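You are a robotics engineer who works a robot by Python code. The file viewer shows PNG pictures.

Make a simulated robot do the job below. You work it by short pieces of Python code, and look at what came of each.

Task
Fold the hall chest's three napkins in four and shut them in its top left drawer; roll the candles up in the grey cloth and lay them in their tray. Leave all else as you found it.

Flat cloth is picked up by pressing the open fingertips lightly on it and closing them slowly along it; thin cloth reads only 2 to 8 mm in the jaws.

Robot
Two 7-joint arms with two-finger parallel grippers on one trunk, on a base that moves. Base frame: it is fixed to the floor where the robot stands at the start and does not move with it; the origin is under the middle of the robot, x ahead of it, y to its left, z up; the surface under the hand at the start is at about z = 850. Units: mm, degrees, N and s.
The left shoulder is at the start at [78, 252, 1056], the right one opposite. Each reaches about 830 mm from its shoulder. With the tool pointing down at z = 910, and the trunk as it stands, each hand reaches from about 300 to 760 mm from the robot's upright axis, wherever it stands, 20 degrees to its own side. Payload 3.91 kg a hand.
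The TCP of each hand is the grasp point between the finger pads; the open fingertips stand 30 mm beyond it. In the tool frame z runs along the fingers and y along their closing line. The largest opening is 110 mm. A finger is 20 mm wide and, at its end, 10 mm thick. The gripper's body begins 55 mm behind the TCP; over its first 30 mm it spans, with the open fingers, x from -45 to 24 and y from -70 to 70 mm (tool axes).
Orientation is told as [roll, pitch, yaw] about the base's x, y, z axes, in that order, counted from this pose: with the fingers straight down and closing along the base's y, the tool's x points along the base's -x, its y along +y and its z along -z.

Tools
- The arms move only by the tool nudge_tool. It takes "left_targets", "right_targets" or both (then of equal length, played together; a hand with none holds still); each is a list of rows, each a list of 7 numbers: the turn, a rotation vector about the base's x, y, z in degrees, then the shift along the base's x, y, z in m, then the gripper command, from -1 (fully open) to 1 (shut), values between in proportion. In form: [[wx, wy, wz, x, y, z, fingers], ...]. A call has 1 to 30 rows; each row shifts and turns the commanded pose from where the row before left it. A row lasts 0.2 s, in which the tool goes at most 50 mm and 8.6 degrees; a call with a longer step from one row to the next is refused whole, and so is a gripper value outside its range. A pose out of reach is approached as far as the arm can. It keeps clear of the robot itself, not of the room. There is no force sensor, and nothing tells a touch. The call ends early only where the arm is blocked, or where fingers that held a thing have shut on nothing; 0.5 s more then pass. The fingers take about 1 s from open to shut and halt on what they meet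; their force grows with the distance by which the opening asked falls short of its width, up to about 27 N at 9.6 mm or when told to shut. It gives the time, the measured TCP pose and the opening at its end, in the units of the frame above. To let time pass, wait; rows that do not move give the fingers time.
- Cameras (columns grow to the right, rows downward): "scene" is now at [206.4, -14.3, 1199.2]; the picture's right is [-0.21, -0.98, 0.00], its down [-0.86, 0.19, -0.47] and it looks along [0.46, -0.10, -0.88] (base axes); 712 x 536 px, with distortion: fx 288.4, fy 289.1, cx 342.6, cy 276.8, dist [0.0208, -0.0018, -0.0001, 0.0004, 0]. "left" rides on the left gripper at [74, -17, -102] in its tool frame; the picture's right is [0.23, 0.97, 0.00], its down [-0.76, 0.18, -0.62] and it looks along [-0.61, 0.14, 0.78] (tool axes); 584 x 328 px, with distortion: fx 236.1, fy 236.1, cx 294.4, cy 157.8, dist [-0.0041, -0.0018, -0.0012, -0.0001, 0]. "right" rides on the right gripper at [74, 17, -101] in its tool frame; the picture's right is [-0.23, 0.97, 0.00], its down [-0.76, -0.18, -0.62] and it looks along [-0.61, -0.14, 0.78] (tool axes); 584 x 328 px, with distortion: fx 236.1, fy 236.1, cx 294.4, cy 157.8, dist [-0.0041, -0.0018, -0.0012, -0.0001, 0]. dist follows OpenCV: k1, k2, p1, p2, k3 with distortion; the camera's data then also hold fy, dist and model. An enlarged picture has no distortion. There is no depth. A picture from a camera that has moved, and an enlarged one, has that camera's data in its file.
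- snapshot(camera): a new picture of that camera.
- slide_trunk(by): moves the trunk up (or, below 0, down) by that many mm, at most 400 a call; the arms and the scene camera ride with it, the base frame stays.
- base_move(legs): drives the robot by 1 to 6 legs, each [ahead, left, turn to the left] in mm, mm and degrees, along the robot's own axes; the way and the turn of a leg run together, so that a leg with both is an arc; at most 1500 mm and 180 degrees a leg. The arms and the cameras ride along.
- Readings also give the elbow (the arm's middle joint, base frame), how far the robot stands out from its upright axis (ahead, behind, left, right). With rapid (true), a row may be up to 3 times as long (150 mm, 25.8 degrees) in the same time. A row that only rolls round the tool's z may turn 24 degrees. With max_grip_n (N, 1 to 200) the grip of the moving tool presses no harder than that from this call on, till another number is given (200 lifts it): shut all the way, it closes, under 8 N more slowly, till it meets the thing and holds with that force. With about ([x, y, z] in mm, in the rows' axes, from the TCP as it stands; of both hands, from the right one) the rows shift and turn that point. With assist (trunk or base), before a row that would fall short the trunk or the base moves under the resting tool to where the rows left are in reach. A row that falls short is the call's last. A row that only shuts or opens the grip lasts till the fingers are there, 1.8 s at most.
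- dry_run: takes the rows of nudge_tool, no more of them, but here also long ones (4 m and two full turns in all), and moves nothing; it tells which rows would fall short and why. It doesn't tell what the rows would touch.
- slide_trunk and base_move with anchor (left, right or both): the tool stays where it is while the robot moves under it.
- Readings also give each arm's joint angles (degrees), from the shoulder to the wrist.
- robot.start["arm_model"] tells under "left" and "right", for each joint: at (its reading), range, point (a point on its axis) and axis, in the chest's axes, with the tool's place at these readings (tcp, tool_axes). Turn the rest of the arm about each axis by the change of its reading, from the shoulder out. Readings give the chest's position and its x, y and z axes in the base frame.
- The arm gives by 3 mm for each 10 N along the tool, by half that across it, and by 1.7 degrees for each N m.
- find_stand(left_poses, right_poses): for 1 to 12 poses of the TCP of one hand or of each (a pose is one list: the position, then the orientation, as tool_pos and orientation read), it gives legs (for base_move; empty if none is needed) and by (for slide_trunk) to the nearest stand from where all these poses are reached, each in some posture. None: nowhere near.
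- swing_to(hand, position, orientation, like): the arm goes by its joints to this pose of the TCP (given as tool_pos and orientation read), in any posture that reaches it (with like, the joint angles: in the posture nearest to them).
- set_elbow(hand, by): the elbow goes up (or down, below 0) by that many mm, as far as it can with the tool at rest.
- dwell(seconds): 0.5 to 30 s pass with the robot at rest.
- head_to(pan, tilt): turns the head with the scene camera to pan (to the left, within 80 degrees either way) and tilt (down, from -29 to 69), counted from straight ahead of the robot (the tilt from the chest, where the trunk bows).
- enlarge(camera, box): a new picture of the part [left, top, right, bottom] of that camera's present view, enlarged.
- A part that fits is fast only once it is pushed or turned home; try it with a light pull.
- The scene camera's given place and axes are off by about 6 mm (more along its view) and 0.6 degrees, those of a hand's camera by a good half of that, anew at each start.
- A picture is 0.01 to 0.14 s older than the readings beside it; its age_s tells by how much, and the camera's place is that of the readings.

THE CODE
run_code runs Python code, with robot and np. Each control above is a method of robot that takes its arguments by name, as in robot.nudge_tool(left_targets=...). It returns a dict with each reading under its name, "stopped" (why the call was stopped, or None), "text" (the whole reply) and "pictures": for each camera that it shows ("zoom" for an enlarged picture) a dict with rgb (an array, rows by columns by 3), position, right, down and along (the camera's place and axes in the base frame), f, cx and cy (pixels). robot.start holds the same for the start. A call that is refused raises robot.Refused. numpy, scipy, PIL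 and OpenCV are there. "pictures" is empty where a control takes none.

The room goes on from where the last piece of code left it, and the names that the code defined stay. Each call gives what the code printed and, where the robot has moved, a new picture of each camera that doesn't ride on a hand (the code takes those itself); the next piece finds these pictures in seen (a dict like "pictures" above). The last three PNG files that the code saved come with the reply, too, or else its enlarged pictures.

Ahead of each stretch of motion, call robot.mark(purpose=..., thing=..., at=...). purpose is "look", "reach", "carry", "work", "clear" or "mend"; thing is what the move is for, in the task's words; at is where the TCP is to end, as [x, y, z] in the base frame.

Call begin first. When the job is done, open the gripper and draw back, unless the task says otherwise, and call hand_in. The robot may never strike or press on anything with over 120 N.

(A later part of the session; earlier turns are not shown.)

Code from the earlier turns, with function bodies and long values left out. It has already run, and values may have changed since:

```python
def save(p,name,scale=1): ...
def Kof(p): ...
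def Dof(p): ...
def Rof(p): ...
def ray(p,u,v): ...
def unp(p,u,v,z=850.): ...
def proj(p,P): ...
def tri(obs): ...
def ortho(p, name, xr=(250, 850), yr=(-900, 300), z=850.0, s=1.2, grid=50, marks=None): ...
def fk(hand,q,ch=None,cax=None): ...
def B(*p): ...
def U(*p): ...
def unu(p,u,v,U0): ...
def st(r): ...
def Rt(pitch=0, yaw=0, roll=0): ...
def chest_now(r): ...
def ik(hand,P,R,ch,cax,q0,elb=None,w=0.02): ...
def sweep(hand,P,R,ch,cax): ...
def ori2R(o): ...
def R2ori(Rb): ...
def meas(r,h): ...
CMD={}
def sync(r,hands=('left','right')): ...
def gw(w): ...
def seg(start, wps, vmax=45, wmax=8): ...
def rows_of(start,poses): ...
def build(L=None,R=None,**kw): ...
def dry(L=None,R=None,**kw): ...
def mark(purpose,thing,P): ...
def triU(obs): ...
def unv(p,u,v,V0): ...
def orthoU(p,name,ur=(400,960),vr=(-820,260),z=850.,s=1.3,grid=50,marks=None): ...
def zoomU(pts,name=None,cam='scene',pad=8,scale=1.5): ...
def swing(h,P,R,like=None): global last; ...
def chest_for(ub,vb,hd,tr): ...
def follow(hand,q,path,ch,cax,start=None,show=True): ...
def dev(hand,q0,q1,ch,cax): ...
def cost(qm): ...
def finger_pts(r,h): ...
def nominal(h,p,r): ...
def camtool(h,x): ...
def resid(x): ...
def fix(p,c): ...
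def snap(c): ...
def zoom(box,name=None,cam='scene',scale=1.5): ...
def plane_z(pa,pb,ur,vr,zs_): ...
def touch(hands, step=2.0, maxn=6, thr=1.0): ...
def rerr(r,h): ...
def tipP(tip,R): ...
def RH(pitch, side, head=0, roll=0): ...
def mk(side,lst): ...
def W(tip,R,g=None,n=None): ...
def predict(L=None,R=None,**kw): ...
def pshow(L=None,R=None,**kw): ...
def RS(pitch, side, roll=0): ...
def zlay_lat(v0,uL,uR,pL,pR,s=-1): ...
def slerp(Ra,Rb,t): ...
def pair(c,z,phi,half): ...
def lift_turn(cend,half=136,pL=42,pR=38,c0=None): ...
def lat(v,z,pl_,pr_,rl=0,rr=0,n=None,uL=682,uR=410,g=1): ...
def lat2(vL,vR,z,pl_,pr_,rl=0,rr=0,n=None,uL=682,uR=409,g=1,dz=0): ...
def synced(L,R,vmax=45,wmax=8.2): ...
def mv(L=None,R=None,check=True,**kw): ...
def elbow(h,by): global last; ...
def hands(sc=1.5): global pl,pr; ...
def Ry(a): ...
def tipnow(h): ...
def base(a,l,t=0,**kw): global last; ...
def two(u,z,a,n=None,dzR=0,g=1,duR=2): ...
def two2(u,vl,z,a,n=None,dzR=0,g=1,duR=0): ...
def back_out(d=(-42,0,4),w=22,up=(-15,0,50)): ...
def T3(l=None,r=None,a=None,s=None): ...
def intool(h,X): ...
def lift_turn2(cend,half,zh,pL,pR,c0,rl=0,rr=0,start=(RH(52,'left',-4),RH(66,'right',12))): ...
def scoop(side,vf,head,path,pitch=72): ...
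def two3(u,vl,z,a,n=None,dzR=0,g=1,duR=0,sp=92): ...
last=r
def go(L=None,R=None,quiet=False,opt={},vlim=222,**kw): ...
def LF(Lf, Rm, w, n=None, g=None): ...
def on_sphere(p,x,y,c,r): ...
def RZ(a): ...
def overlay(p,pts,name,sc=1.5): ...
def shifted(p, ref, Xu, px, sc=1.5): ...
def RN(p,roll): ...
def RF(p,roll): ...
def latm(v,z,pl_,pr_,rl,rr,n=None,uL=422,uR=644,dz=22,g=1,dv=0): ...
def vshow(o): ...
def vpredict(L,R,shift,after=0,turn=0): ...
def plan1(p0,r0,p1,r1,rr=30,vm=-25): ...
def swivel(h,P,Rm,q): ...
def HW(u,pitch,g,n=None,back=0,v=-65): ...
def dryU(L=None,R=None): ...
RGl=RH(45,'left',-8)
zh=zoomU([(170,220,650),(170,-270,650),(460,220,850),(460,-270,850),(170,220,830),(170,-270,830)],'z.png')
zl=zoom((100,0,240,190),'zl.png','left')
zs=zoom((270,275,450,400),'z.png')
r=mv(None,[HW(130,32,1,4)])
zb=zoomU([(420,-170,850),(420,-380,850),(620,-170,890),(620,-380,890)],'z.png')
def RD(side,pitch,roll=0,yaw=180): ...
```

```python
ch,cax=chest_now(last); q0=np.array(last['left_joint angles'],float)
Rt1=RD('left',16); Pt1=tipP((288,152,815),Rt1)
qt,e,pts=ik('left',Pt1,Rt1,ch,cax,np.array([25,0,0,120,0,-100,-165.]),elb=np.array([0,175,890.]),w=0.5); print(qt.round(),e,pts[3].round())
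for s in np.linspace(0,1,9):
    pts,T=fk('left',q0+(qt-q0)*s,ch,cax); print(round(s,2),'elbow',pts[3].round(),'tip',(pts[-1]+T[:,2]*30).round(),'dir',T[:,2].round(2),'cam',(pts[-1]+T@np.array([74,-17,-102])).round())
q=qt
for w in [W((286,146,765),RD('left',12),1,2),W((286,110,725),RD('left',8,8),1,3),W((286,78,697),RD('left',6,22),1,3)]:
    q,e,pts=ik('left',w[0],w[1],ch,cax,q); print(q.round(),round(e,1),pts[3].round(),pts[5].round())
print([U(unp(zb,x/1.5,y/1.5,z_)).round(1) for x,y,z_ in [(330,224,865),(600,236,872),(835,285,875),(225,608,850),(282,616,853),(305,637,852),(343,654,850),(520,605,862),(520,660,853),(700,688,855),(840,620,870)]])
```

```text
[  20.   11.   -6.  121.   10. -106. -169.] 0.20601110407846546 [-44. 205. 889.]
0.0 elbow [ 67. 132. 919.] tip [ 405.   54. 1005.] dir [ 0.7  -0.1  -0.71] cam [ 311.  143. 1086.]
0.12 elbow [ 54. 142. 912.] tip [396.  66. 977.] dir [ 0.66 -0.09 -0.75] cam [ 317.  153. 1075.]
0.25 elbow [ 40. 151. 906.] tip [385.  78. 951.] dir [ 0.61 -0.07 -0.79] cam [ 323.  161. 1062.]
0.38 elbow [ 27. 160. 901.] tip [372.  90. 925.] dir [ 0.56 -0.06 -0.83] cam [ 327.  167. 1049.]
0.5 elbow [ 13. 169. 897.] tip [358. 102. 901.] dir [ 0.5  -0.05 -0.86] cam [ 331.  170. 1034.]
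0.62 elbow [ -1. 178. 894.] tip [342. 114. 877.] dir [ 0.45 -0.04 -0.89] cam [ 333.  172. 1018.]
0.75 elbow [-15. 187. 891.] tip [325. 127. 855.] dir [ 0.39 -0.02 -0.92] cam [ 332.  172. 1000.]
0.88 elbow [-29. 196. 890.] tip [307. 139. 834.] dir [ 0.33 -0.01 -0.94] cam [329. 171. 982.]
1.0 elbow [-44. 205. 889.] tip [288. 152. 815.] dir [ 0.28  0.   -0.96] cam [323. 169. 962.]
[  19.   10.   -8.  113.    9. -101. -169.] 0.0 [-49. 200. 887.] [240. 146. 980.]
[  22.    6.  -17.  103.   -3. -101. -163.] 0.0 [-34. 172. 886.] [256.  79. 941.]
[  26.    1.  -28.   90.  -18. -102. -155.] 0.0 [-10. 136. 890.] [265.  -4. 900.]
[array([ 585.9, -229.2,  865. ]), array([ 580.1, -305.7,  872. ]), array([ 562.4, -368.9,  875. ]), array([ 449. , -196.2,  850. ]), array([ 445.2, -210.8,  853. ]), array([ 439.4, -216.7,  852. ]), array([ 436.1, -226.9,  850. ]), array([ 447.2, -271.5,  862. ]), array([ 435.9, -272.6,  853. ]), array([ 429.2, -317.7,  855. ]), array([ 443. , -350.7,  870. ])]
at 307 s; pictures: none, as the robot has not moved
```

```python
Ph=meas(last,'right')[0]; Rh=CMD['right']['R']
RP=RH(28,'right',8)
Rq=[(Ph,Rh,gw(32),2),(Ph+[-13,0,42],RH(28,'right',0),gw(32),2),W((165,-130,880),RH(26,'right',4),gw(20),4),W((380,-250,950),RH(32,'right',8),1,6),W((590,-283,925),RH(30,'right',8),1,5),W((614,-284,880),RP,1,2),W((614,-284,854.5),RP,1,2)]
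Lq=[W((405,55,1005),RGl,1,2),W((405,55,1005),RGl,1,2),W((405,55,1005),RGl,1,4),W((395,58,1003),RGl,1,6),W((380,60,1000),RGl,1,5),W((376,61,998),RGl,1,2),W((375,62,997),RGl,1,2)]
pshow(Lq,Rq); print(dryU(Lq,Rq))
```

```text
left max err 0.0 elbow v 132.0 138.0 min z 907.0 end [ 42. 138. 907.] q end [  35.    0.  -13.  131.    0. -104.  -85.]
right max err 0.0 elbow v -353.0 -295.0 min z 881.0 end [ 205. -333. 1056.] q end [ 74.  -4.  -5.  38.   3. -66. -91.]
right hand would fall short: row 8 (row 8: the arm would meet the robot's body; short by 7.0 mm and 0.0 degrees; another posture of the arm reaches the last pose; with assist the robot looks for a place from which the rows are in reach)
at 307 s; pictures: scene
```

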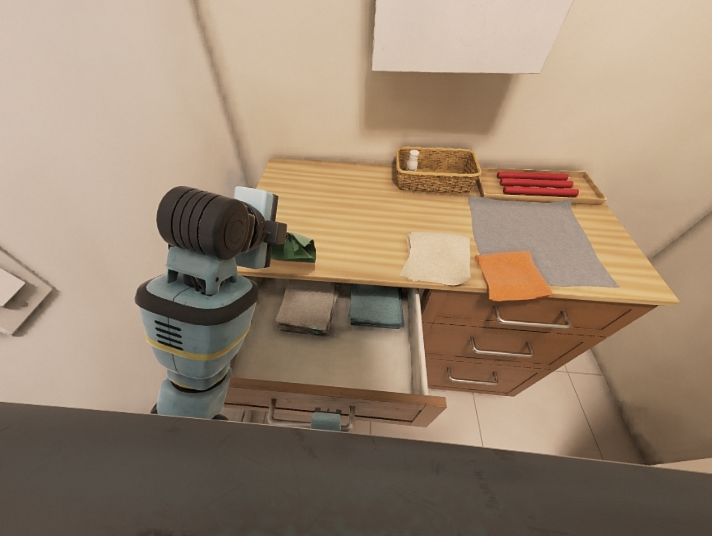

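```python
Rq=[(Ph,Rh,gw(32),2),(Ph+[-10,0,42],RH(26,'right',0),gw(32),2),W((146,-105,846),RH(15,'right',3),gw(20),3),W((235,-175,868),RH(22,'right',6),1,3),W((380,-250,935),RH(30,'right',8),1,4),W((590,-283,922),RH(30,'right',8),1,5),W((614,-284,880),RP,1,2),W((614,-284,854.5),RP,1,2)]
Lq=[W((405,55,1005),RGl,1,2),W((405,55,1005),RGl,1,2),W((405,55,1005),RGl,1,3),W((405,55,1005),RGl,1,3),W((395,58,1003),RGl,1,4),W((380,60,1000),RGl,1,5),W((376,61,998),RGl,1,2),W((375,62,997),RGl,1,2)]
pshow(Lq,Rq); t=dryU(Lq,Rq); print(t)
if 'every' in t:
    mark('reach','beige napkin',Rq[-1][0])
    r=mv(Lq,Rq)
    hands()
    zh=zoomU([(170,220,650),(170,-380,650),(640,220,850),(640,-380,850),(170,220,830),(170,-380,830)],'z.png')
```

```text
left max err 0.0 elbow v 132.0 138.0 min z 907.0 end [ 42. 138. 907.] q end [  35.    0.  -13.  131.    0. -104.  -85.]
right max err 0.0 elbow v -353.0 -251.0 min z 881.0 end [ 205. -330. 1056.] q end [ 74.  -5.  -3.  38.   1. -66. -92.]
right hand would fall short: row 7 (row 7: the arm would meet the robot's body; short by 20.0 mm and 3.0 degrees; another posture of the arm reaches the last pose; with assist the robot looks for a place from which the rows are in reach)
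at 307 s; pictures: scene
```

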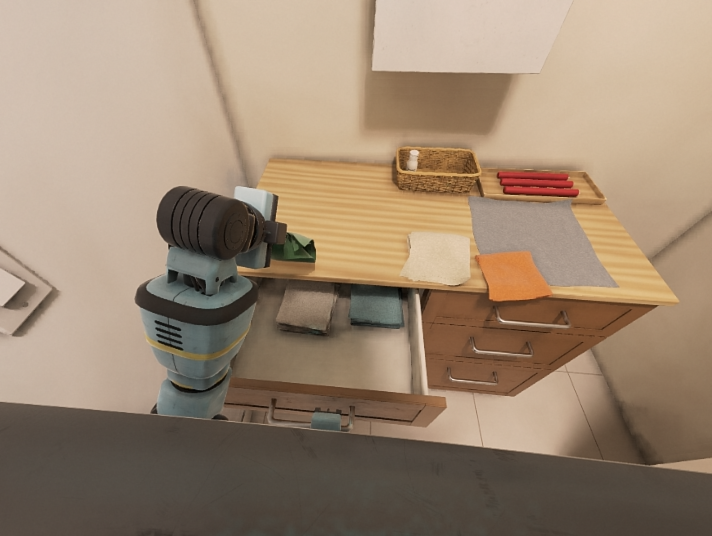

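```python
for mid in [[((135,-150,800),24),((150,-240,850),24),((260,-270,890),28)],[((135,-190,790),26),((160,-300,845),28),((280,-300,900),30)]]:
    Rq=[(Ph,Rh,gw(32),2),(Ph+[-10,0,42],RH(26,'right',0),gw(32),2)]+[W(p,RH(a,'right',5),gw(20) if i==0 else 1,3) for i,(p,a) in enumerate(mid)]+[W((420,-280,935),RH(30,'right',8),1,4),W((590,-283,922),RH(30,'right',8),1,4),W((614,-284,880),RP,1,2),W((614,-284,854.5),RP,1,2)]
    Lq=[W((405,55,1005),RGl,1,1)]*5+[W((395,58,1003),RGl,1,4),W((380,60,1000),RGl,1,4),W((376,61,998),RGl,1,2),W((375,62,997),RGl,1,2)]
    pshow(Lq,Rq); t=dryU(Lq,Rq); print(t)
    if 'every' in t: break
if 'every' in t:
    mark('reach','beige napkin',Rq[-1][0])
    r=mv(Lq,Rq)
    hands()
    zh=zoomU([(170,220,650),(170,-380,650),(640,220,850),(640,-380,850),(170,220,830),(170,-380,830)],'z.png')
```

```text
left max err 0.0 elbow v 132.0 138.0 min z 907.0 end [ 42. 138. 907.] q end [  35.    0.  -13.  131.    0. -104.  -85.]
right max err 20.8 elbow v -586.0 -337.0 min z 881.0 end [ 227. -401. 1111.] q end [ 88.  12. -77.  38.  62. -54. -69.]
right hand would fall short: row 10 (row 10: joint 4 at its end (1 is at the shoulder); short by 12.0 mm and 0.0 degrees; another posture of the arm reaches the last pose; with assist the robot looks for a place from which the rows are in reach)
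left max err 0.0 elbow v 132.0 138.0 min z 907.0 end [ 42. 138. 907.] q end [  35.    0.  -13.  131.    0. -104.  -85.]
right max err 36.6 elbow v -600.0 -337.0 min z 881.0 end [ 239. -396. 1156.] q end [  99.   11. -115.   38.   94.  -42.  -65.]
right hand would fall short: row 9, 10 (row 9: joint 4 at its end (1 is at the shoulder); short by 5.0 mm and 0.0 degrees; another posture of the arm reaches the last pose; with assist the robot looks for a place from which the rows are in reach)
at 307 s; pictures: scene
```

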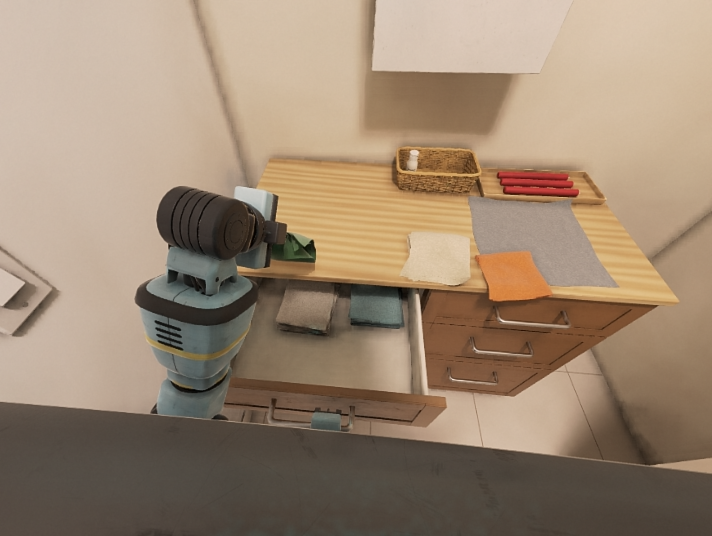

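```python
res=[]
for v1 in (-130,-160,-190):
  for a in (22,30,38):
    mid=[((140,(v1-65)/2-10,800),(a+26)/2),((160,v1,842),a),((250,v1-50,862),a+3)]
    Rq=[(Ph,Rh,gw(32),2),(Ph+[-10,0,42],RH(28,'right',0),gw(32),2)]+[W(p,RH(aa,'right',5),gw(20) if i==0 else 1,2) for i,(p,aa) in enumerate(mid)]+[W((400,-270,925),RH(32,'right',8),1,4)]
    o=predict(*synced(None,Rq))['right']; t=dryU(None,Rq)
    print(v1,a,round(o['err'],1),o['E'][:,1].min().round(),o['E'][:,1].max().round(),o['Q'][:,3].max().round(),t[:110])
```

```text
-130 22 0.0 -409.0 -340.0 130.0 every row is in reach
-130 30 0.0 -456.0 -340.0 132.0 every row is in reach
-130 38 0.0 -472.0 -340.0 133.0 every row is in reach
-160 22 0.0 -419.0 -340.0 134.0 every row is in reach
-160 30 0.0 -463.0 -340.0 136.0 every row is in reach
-160 38 0.0 -481.0 -340.0 136.0 every row is in reach
-190 22 0.0 -444.0 -340.0 138.0 every row is in reach
-190 30 0.0 -484.0 -340.0 139.0 every row is in reach
-190 38 0.0 -509.0 -340.0 140.0 every row is in reach
at 307 s; pictures: scene
```

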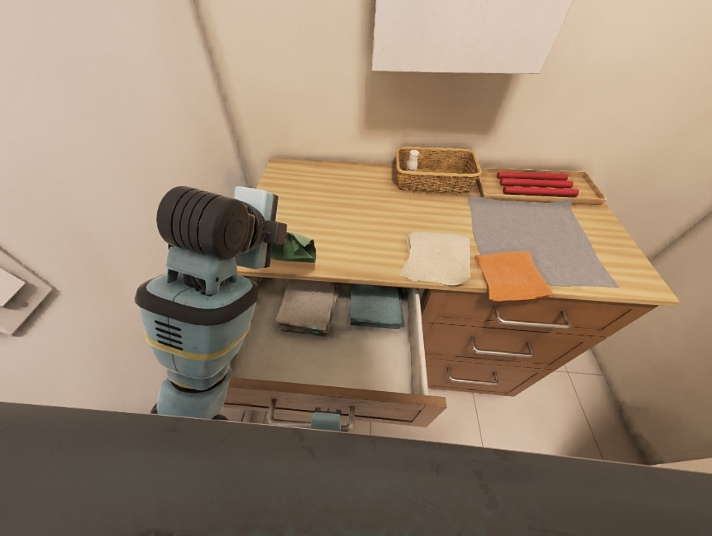

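```python
mid=[((134,-108,803),25),((147,-140,845),24),((250,-190,866),27)]
Rq=[(Ph,Rh,gw(32),2),(Ph+[-10,0,42],RH(28,'right',0),gw(32),2)]+[W(p,RH(aa,'right',5),gw(16) if i==0 else 1,2) for i,(p,aa) in enumerate(mid)]+[W((400,-262,925),RH(32,'right',8),1,4),W((590,-283,922),RH(30,'right',8),1,5),W((614,-284,880),RP,1,2),W((614,-284,855),RP,1,2)]
Lq=[W((405,55,1005),RGl,1,1)]*5+[W((395,58,1003),RGl,1,4),W((380,60,1000),RGl,1,4),W((376,61,998),RGl,1,2),W((375,62,997),RGl,1,2)]
pshow(Lq,Rq)
mark('reach','beige napkin',Rq[-1][0])
r=mv(Lq,Rq)
hands()
zh=zoomU([(170,220,650),(170,-380,650),(640,220,850),(640,-380,850),(170,220,830),(170,-380,830)],'z.png')
```

```text
left max err 0.0 elbow v 132.0 138.0 min z 907.0 end [ 42. 138. 907.] q end [  35.    0.  -13.  131.    0. -104.  -85.]
right max err 0.0 elbow v -421.0 -340.0 min z 881.0 end [ 209. -357. 1061.] q end [ 75.   2. -23.  38.  18. -65. -85.]
left t 312.3 at [ 353.8   64.6 1018.4] err [-0.1 -0.4  0.2] rot err [ 0.1 -0.1 -0.2] w 3.5 elbow [ 42. 140. 907.] q [  36.    0.  -13.  131.    0. -104.  -84.]
right t 312.3 at [ 600.6 -286.5  880.8] err [ 0.6 -0.6 -0.7] rot err [-0.2 -0.2  0.2] w 0.0 elbow [ 211. -365. 1064.] q [ 76.   3. -30.  38.  23. -64. -82.]
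at 312 s; pictures: scene, l0.png, r0.png, z.png
```

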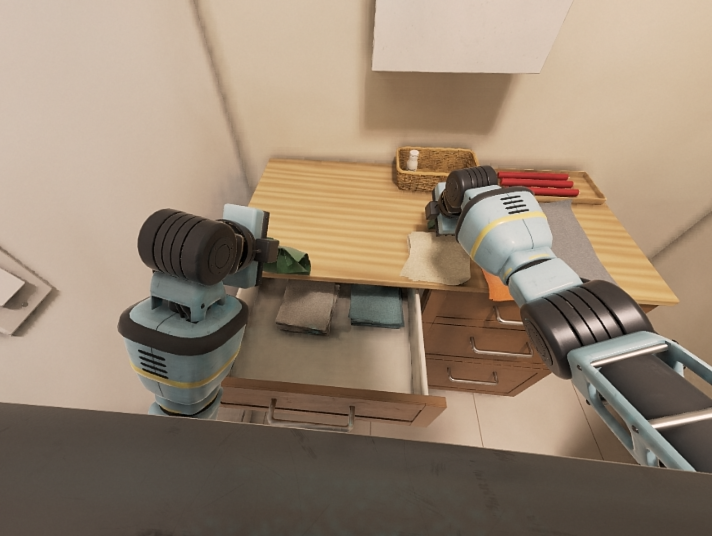

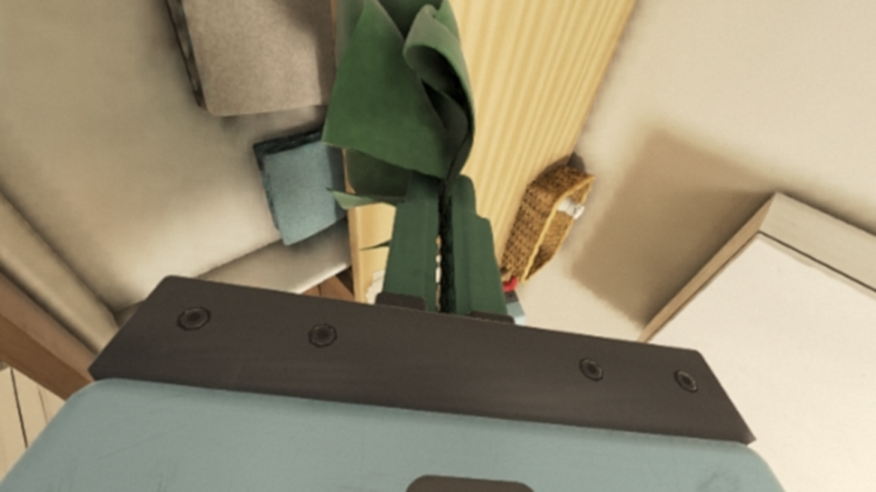

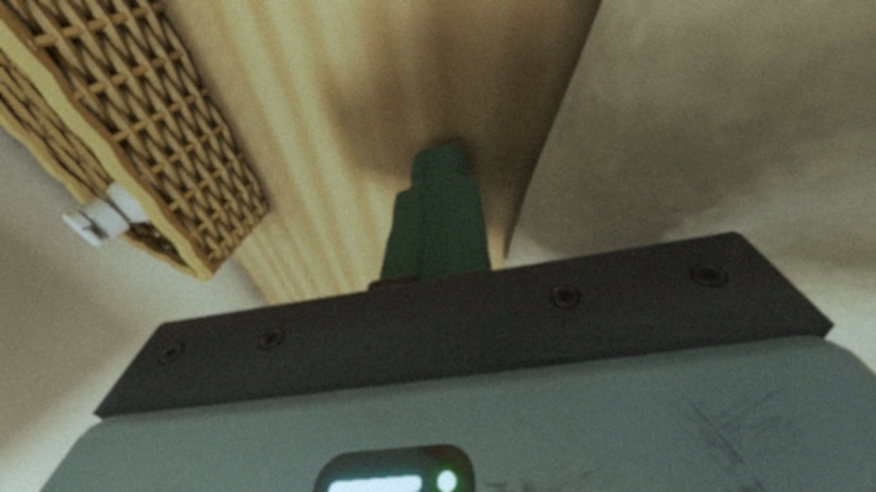

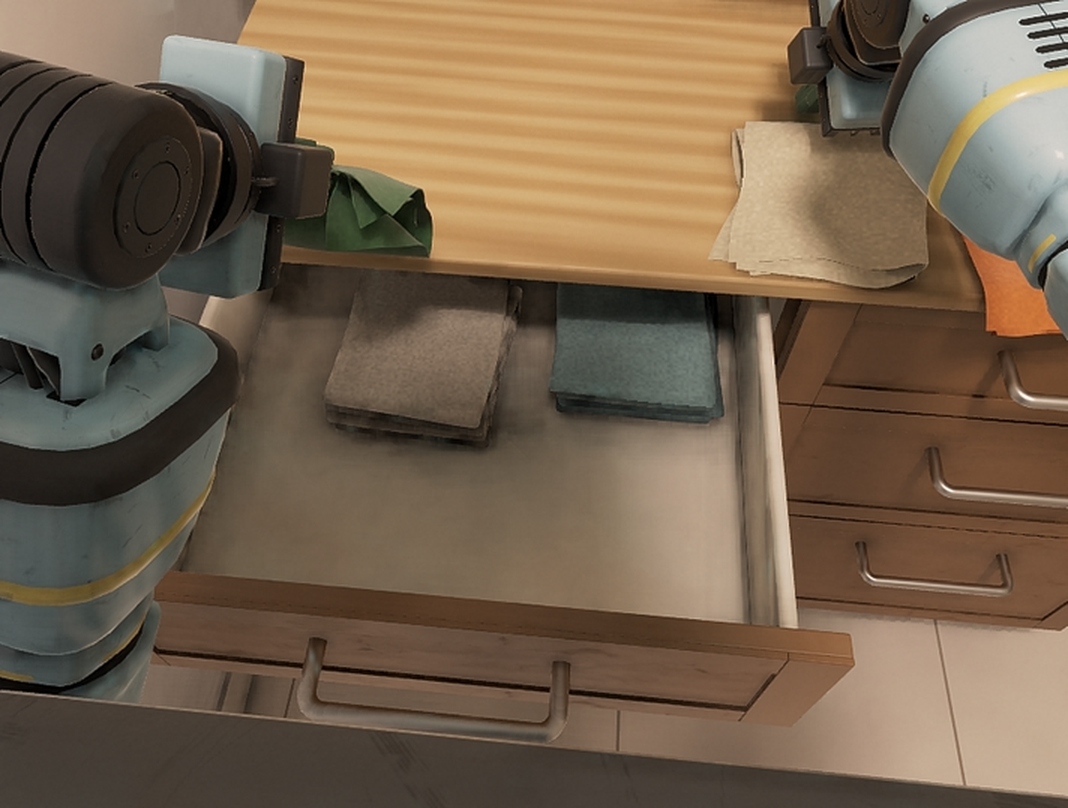

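```python
print('left wall',[U(unp(zh,x/1.5,y/1.5,674)).round(1) for x,y in [(188,566),(265,310)]],'right wall',[U(unp(zh,x/1.5,y/1.5,674)).round(1) for x,y in [(750,615),(737,340)]],'grey pile',[U(unp(zh,x/1.5,y/1.5,676)).round(1) for x,y in [(329,427),(487,447)]],'blue',[U(unp(zh,x/1.5,y/1.5,676)).round(1) for x,y in [(557,413),(720,420)]], 'panel',[U(unp(zh,x/1.5,y/1.5,820)).round(1) for x,y in [(500,603),(500,630)]])
ch,cax=chest_now(last); q0=np.array(last['left_joint angles'],float)
Rt1=RD('left',14); Pt1=tipP((288,146,812),Rt1)
qt,e,pts=ik('left',Pt1,Rt1,ch,cax,np.array([25,0,0,120,0,-100,-165.]),elb=np.array([0,175,890.]),w=0.5); print(qt.round(),e,pts[3].round())
for s in np.linspace(0,1,5):
    pts,T=fk('left',q0+(qt-q0)*s,ch,cax); print(round(s,2),'elbow',pts[3].round(),'tip',(pts[-1]+T[:,2]*30).round())
mark('carry','green napkin',Pt1)
swing('left',Pt1,Rt1,qt)
pl=snap('left'); save(pl,'l0.png',1.5)
zh=zoomU([(170,260,650),(170,-100,650),(460,260,850),(460,-100,850),(170,260,830)],'z.png')
```

```text
left wall [array([243.5, 191.6, 674. ]), array([490.6, 197.8, 674. ])] right wall [array([ 244.9, -248.7,  674. ]), array([ 496.3, -251.7,  674. ])] grey pile [array([372.4, 107.7, 676. ]), array([365.7, -31.8, 676. ])] blue [array([403.7, -89.3, 676. ]), array([ 409.5, -232.1,  676. ])] panel [array([192.1, -66.3, 820. ]), array([176.3, -68.1, 820. ])]
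[  21.   10.   -7.  119.    9. -108. -169.] 0.16642489667356458 [-37. 199. 888.]
0.0 elbow [ 42. 140. 907.] tip [375.  62. 997.]
0.25 elbow [ 23. 155. 899.] tip [361.  81. 947.]
0.5 elbow [  4. 169. 894.] tip [342. 101. 898.]
0.75 elbow [-16. 184. 890.] tip [318. 123. 853.]
1.0 elbow [-37. 199. 888.] tip [288. 146. 812.]
stopped stopped (left hand): the arm was blocked; the commanded pose is now the measured one; time_s 314.3; robot x, y, heading [-137.4, -96.3, -5.2]; stands out [760.0, 280.0, 450.0, 330.0]; chest position [-117.3, -99.6, 1220.1]; chest axes [[0.9507, -0.0858, -0.2981], [0.0903, 0.9959, 0.0011], [0.2968, -0.0279, 0.9545]]; trunk travel left (down, up) [-469.0, 45.0]; head pan, tilt [5.0, 51.9]; 
left uvz [307.3 111.6 878.4] ori [10.2, 11.4, -166.9] w 3.5 elbow [ 21. 269. 925.] q [33.0, 23.9, -20.1, 117.8, 30.1, -105.9, -130.6]
right uvz [ 600.5 -287.7  879.9] ori [-28.2, 0.2, 92.8] w 0.0 elbow [ 211. -364. 1064.] q [76.2, 3.4, -29.7, 37.4, 23.1, -63.9, -82.6]
at 316 s; pictures: scene, l0.png, z.png
```

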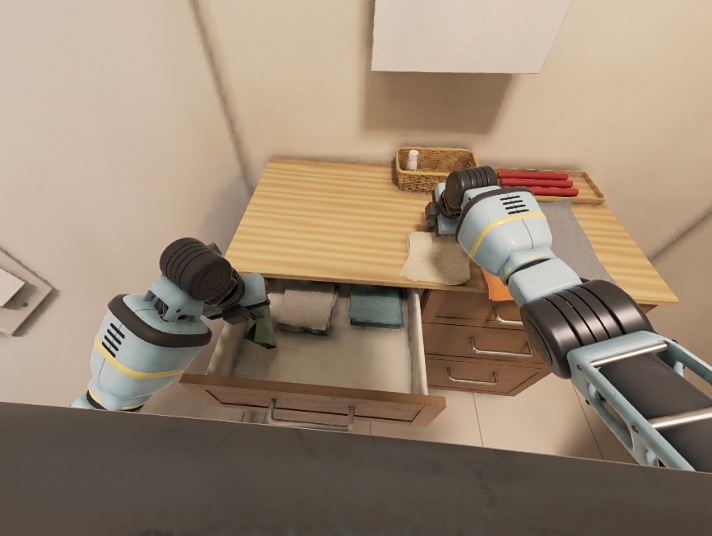

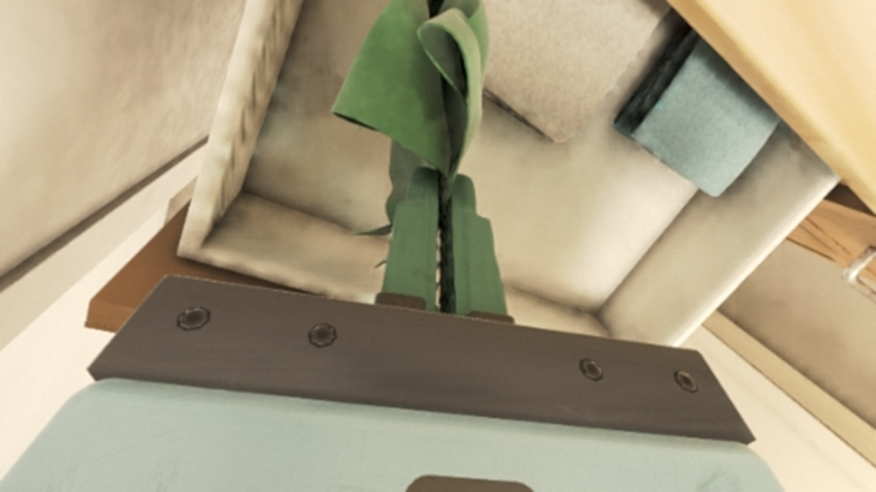

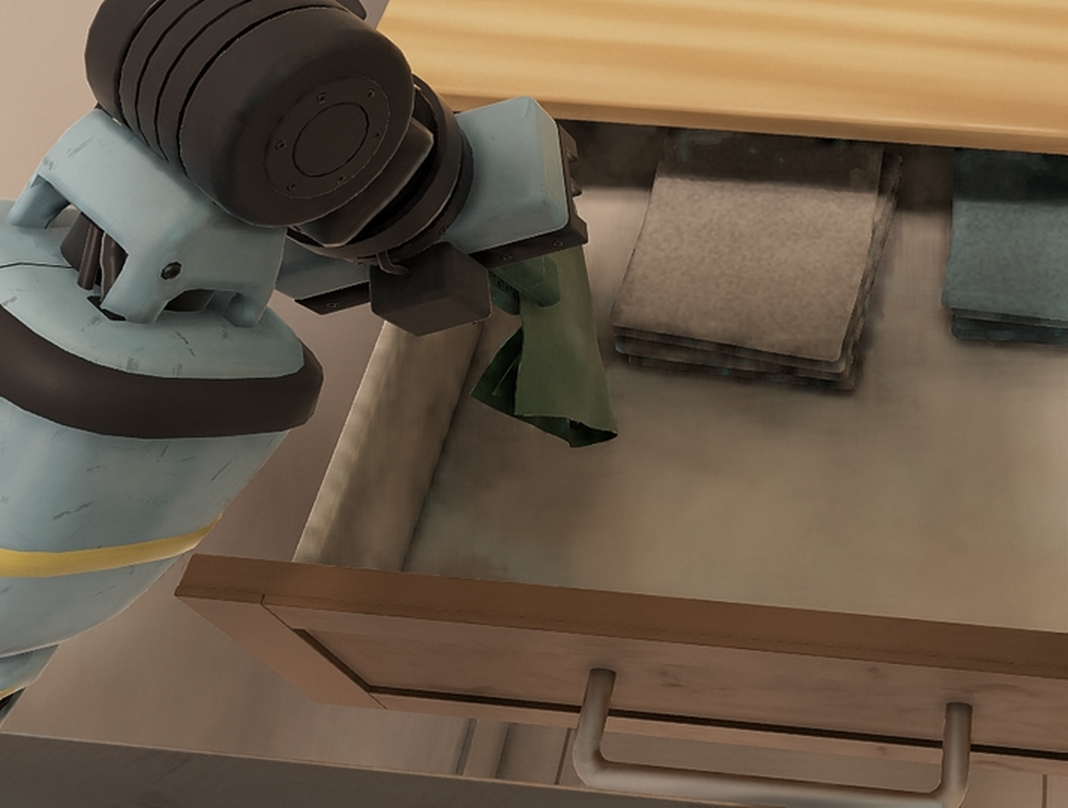

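```python
mark('mend','green napkin',CMD['left']['P'])
elbow('left',-45)
st(last); sync(last,['left'])
pl=snap('left'); save(pl,'l0.png',1.5)
```

```text
left elbow [  3. 161. 894.] q [  28.    3.   -4.  118.   10. -114. -153.] None
stopped None; time_s 317.2; robot x, y, heading [-137.4, -96.1, -5.2]; stands out [760.0, 280.0, 320.0, 330.0]; chest position [-117.6, -97.6, 1220.4]; chest axes [[0.9509, -0.0861, -0.2973], [0.0901, 0.9959, -0.0002], [0.2961, -0.0266, 0.9548]]; trunk travel left (down, up) [-469.0, 45.0]; head pan, tilt [5.0, 51.9]; 
left uvz [307.7 113.2 879. ] ori [10.3, 11.7, -166.7] w 3.5 elbow [  3. 161. 894.] q [28.4, 3.4, -4.4, 117.8, 10.1, -113.5, -153.1]
right uvz [ 600.2 -286.1  880. ] ori [-28.2, 0.2, 92.8] w 0.0 elbow [ 211. -364. 1065.] q [76.2, 3.3, -29.7, 37.3, 23.0, -63.8, -82.6]
at 318 s; pictures: scene, l0.png
```

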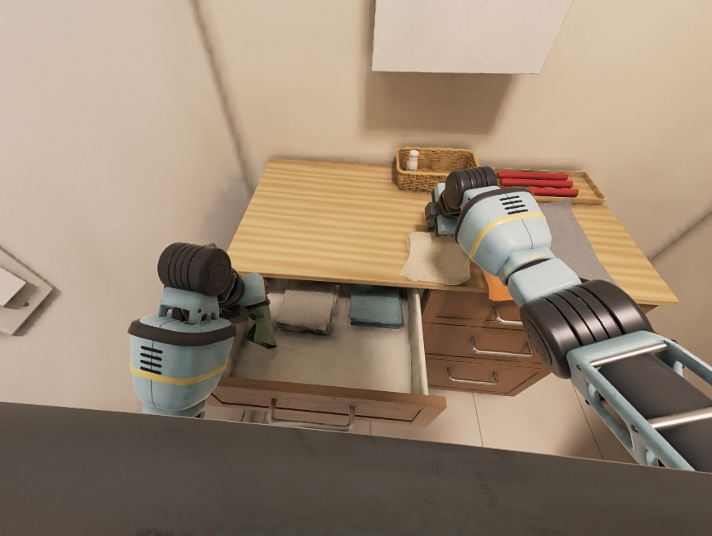

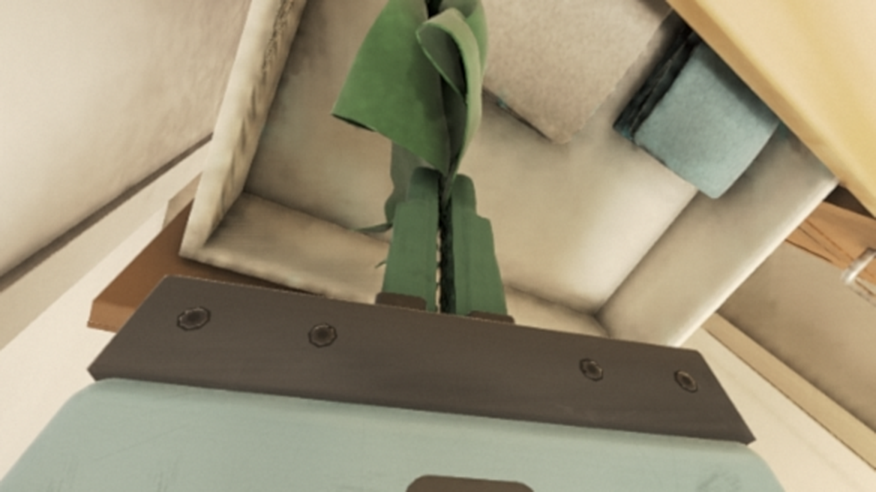

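```python
Lq=[W((292,142,815),RD('left',14,0,174),1,3),W((288,150,775),RD('left',11,0,178),1,3),W((287,128,742),RD('left',8,3),1,3),W((286,100,714),RD('left',6,10),1,3)]
o=predict(*synced(Lq,None)); print(np.c_[o['left']['Q'],o['left']['E']].round())
Rq=[W((600,-285,855),RP,1,3),W((585,-286,855),RP,1,3),W((570,-286,855),RP,1,3),W((556,-286,855),RP,1,3)]
print(dryU(Lq,Rq))
```

```text
[[  26.    6.   -6.  118.   10. -112. -156.   -8.  176.  892.]
 [  24.    8.   -7.  119.   10. -110. -159.  -19.  189.  891.]
 [  22.   11.   -8.  119.   10. -108. -161.  -31.  203.  891.]
 [  22.   11.   -8.  117.   10. -107. -163.  -34.  206.  891.]
 [  21.   12.   -8.  115.   11. -105. -164.  -37.  209.  891.]
 [  21.   13.   -8.  113.   12. -104. -165.  -39.  212.  891.]
 [  21.   12.  -10.  111.   10. -103. -165.  -38.  208.  890.]
 [  22.   11.  -12.  109.    8. -102. -165.  -35.  203.  890.]
 [  22.   11.  -14.  107.    7. -102. -164.  -33.  198.  890.]
 [  23.   10.  -16.  104.    4. -102. -163.  -29.  191.  889.]
 [  24.    8.  -19.  102.    1. -101. -161.  -26.  183.  889.]
 [  24.    7.  -21.   99.   -2. -101. -159.  -21.  174.  889.]]
every row is in reach
at 318 s; pictures: scene
```

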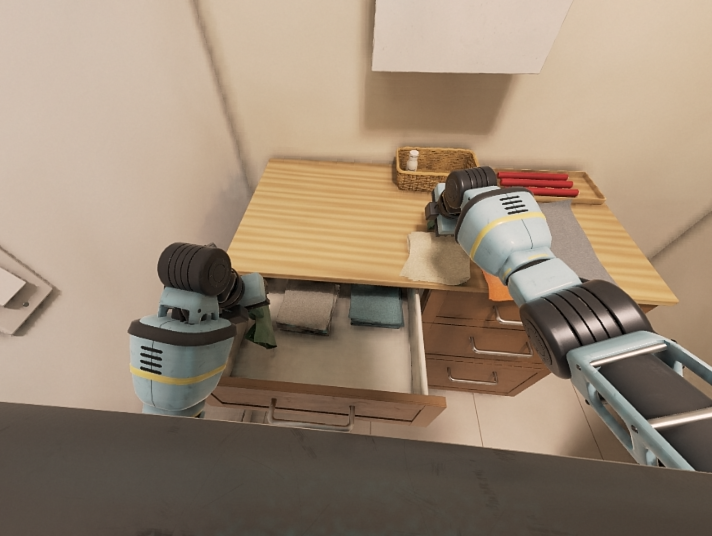

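```python
mark('carry','green napkin',Lq[1][0])
r=mv([Lq[0],Lq[1][:3]+(4,)],[W((594,-285,855),RP,1,3),W((570,-286,855),RP,1,4)])
hands()
zh=zoomU([(170,260,650),(170,-380,650),(640,260,850),(640,-380,850),(170,260,830)],'z.png')
```

```text
STOPPED time_s: 321.2
left_tool_pos: [292.3, 112.5, 805.4]
left_orientation: [0.9, 11.1, 177.3]
left_gripper_width: 3.5
left_joint angles: [23.7, 22.6, -18.4, 113.7, 20.5, -100.6, -152.1]
left_elbow: [-3.1, 263.0, 908.0]
right_tool_pos: [527.9, -340.2, 879.6]
right_orientation: [-28.2, 0.3, 92.8]
right_gripper_width: 0.0
right_joint angles: [65.9, 9.0, -30.0, 59.9, 21.6, -73.5, -76.9]
right_elbow: [139.1, -412.9, 1015.0]
left joints allow a turn about the tool's z of: [50.0, -100.0]
right joints allow a turn about the tool's z of: [200.0, -110.0]
trunk travel left (down, up): [-469.0, 45.0]
robot x, y, heading: [-137.7, -97.4, -5.4]
stands out: [710.0, 280.0, 440.0, 360.0]
chest position: [-117.9, -99.0, 1220.3]
chest axes: [[0.9506, -0.0863, -0.2982], [0.0904, 0.9959, 0.0], [0.297, -0.027, 0.9545]]
head pan, tilt: [5.0, 51.9]
stopped in row 7 (left hand): the arm was blocked; the commanded pose is now the measured one
left t 321.2 at [280.7 139.  805.4] err [0. 0. 0.] rot err [0. 0. 0.] w 3.5 elbow [-27. 262. 908.] q [  24.   23.  -18.  114.   20. -101. -152.]
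right t 321.2 at [ 557.1 -290.   879.6] err [0. 0. 0.] rot err [0. 0. 0.] w 0.0 elbow [ 177. -398. 1015.] q [ 66.   9. -30.  60.  22. -74. -77.]
at 321 s; pictures: scene, l0.png, r0.png, z.png
```

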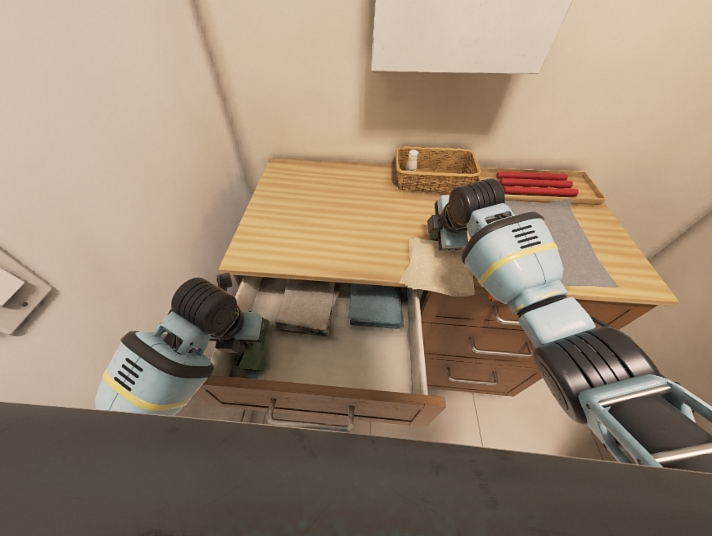

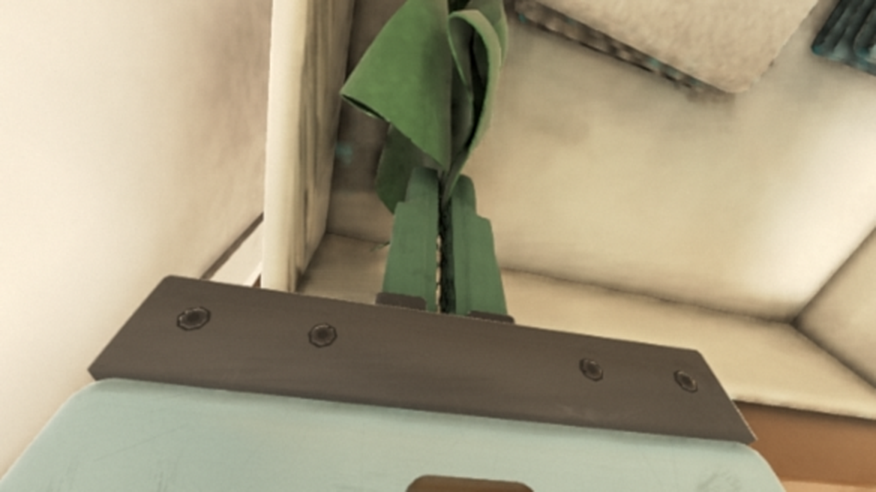

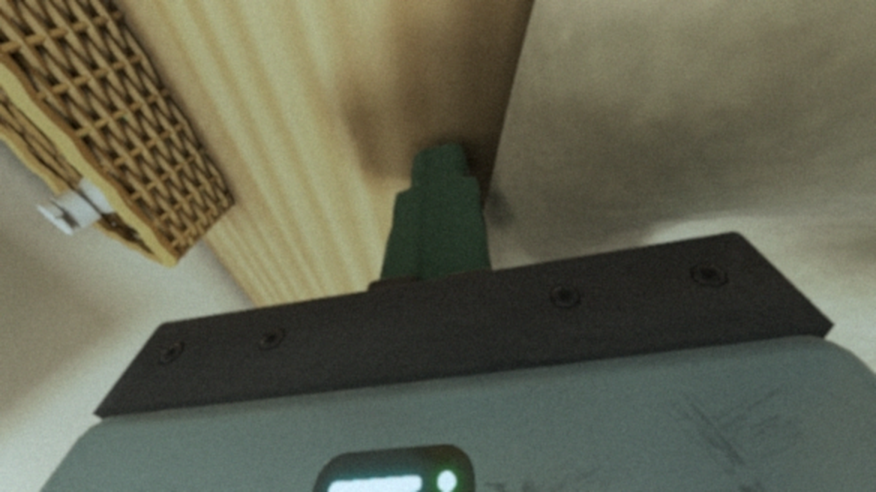

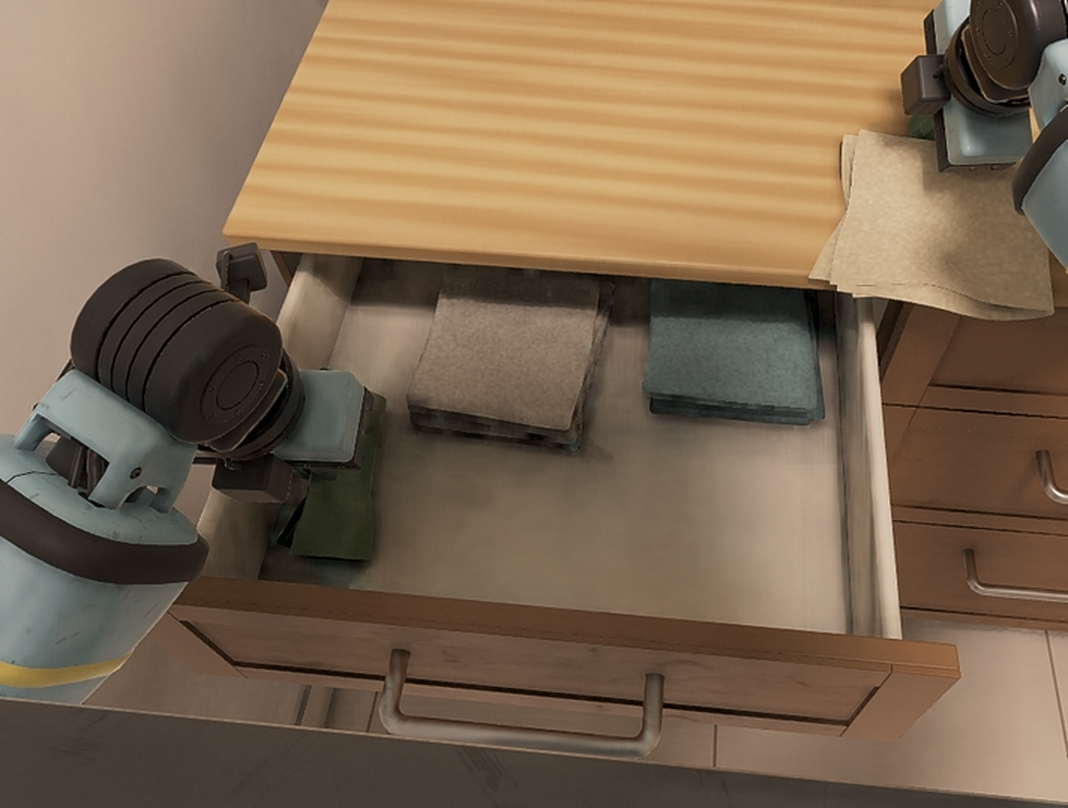

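```python
mark('mend','green napkin',CMD['left']['P'])
elbow('left',-25)
sync(last)
zb=zoomU([(380,-170,850),(380,-380,850),(600,-170,890),(600,-380,890)],'z.png')
print(tipnow('left'),tipnow('right'))
```

```text
left elbow [-41. 194. 887.] q [  21.   10.   -8.  114.    9. -104. -166.] None
[286.56668908 138.61017198 775.86485187] [ 571.12214067 -288.12267278  853.06125886]
at 323 s; pictures: scene, z.png
```

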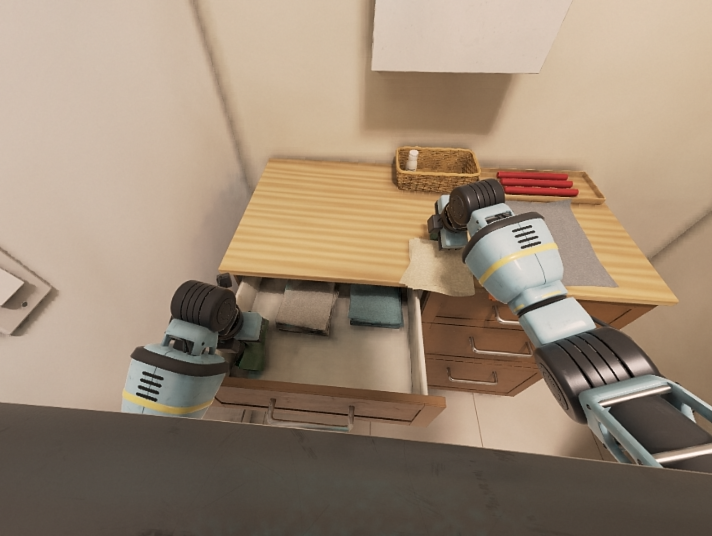

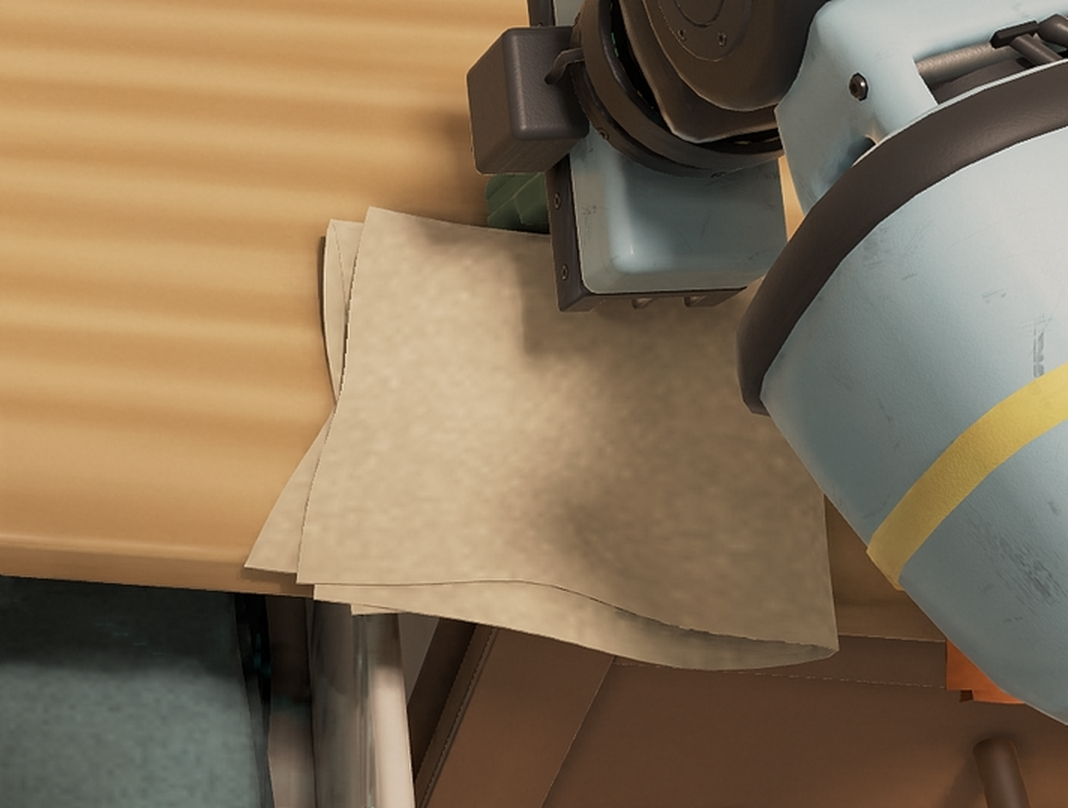

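```python
Lq=[W((286,116,751),RD('left',10,10,168),1,2),W((286,86,720),RD('left',8,15,169),1,3),W((286,57,699),RD('left',7,22,171),1,3)]
Rq=[W((565,-284,855),RP,1,2),W((556,-281,855),RP,1,3),W((548,-279,855),RP,1,3)]
o=predict(*synced(Lq,None)); print(np.c_[o['left']['Q'],o['left']['E']].round())
mark('carry','green napkin',Lq[-1][0])
r=mv(Lq,Rq)
hands()
zh=zoomU([(170,260,650),(170,-380,650),(640,260,850),(640,-380,850),(170,260,830)],'z.png')
```

```text
[[  21.    7.  -12.  111.    1. -104. -160.  -41.  178.  885.]
 [  21.    5.  -15.  108.   -7. -104. -154.  -38.  162.  884.]
 [  22.    4.  -17.  105.   -9. -103. -153.  -35.  155.  884.]
 [  23.    3.  -19.  102.  -12. -102. -151.  -32.  148.  885.]
 [  23.    1.  -21.   99.  -14. -102. -150.  -28.  140.  885.]
 [  24.    0.  -23.   96.  -16. -102. -149.  -23.  133.  887.]
 [  25.   -1.  -25.   93.  -19. -101. -147.  -18.  125.  888.]
 [  26.   -2.  -27.   89.  -21. -101. -146.  -13.  116.  890.]]
left t 324.8 at [282.4  45.7 726.3] err [-0.2 -0.1 -0.3] rot err [ 0.1 -0.2  0.2] w 3.5 elbow [ -1. 139. 893.] q [  28.    2.  -33.   89.  -15. -103. -140.]
right t 324.8 at [ 534.1 -280.1  881.2] err [ 0.   0.9 -0.3] rot err [-0.4 -0.3  0.1] w 0.0 elbow [ 162. -405.  998.] q [ 62.  10. -30.  68.  20. -77. -74.]
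at 325 s; pictures: scene, l0.png, r0.png, z.png
```

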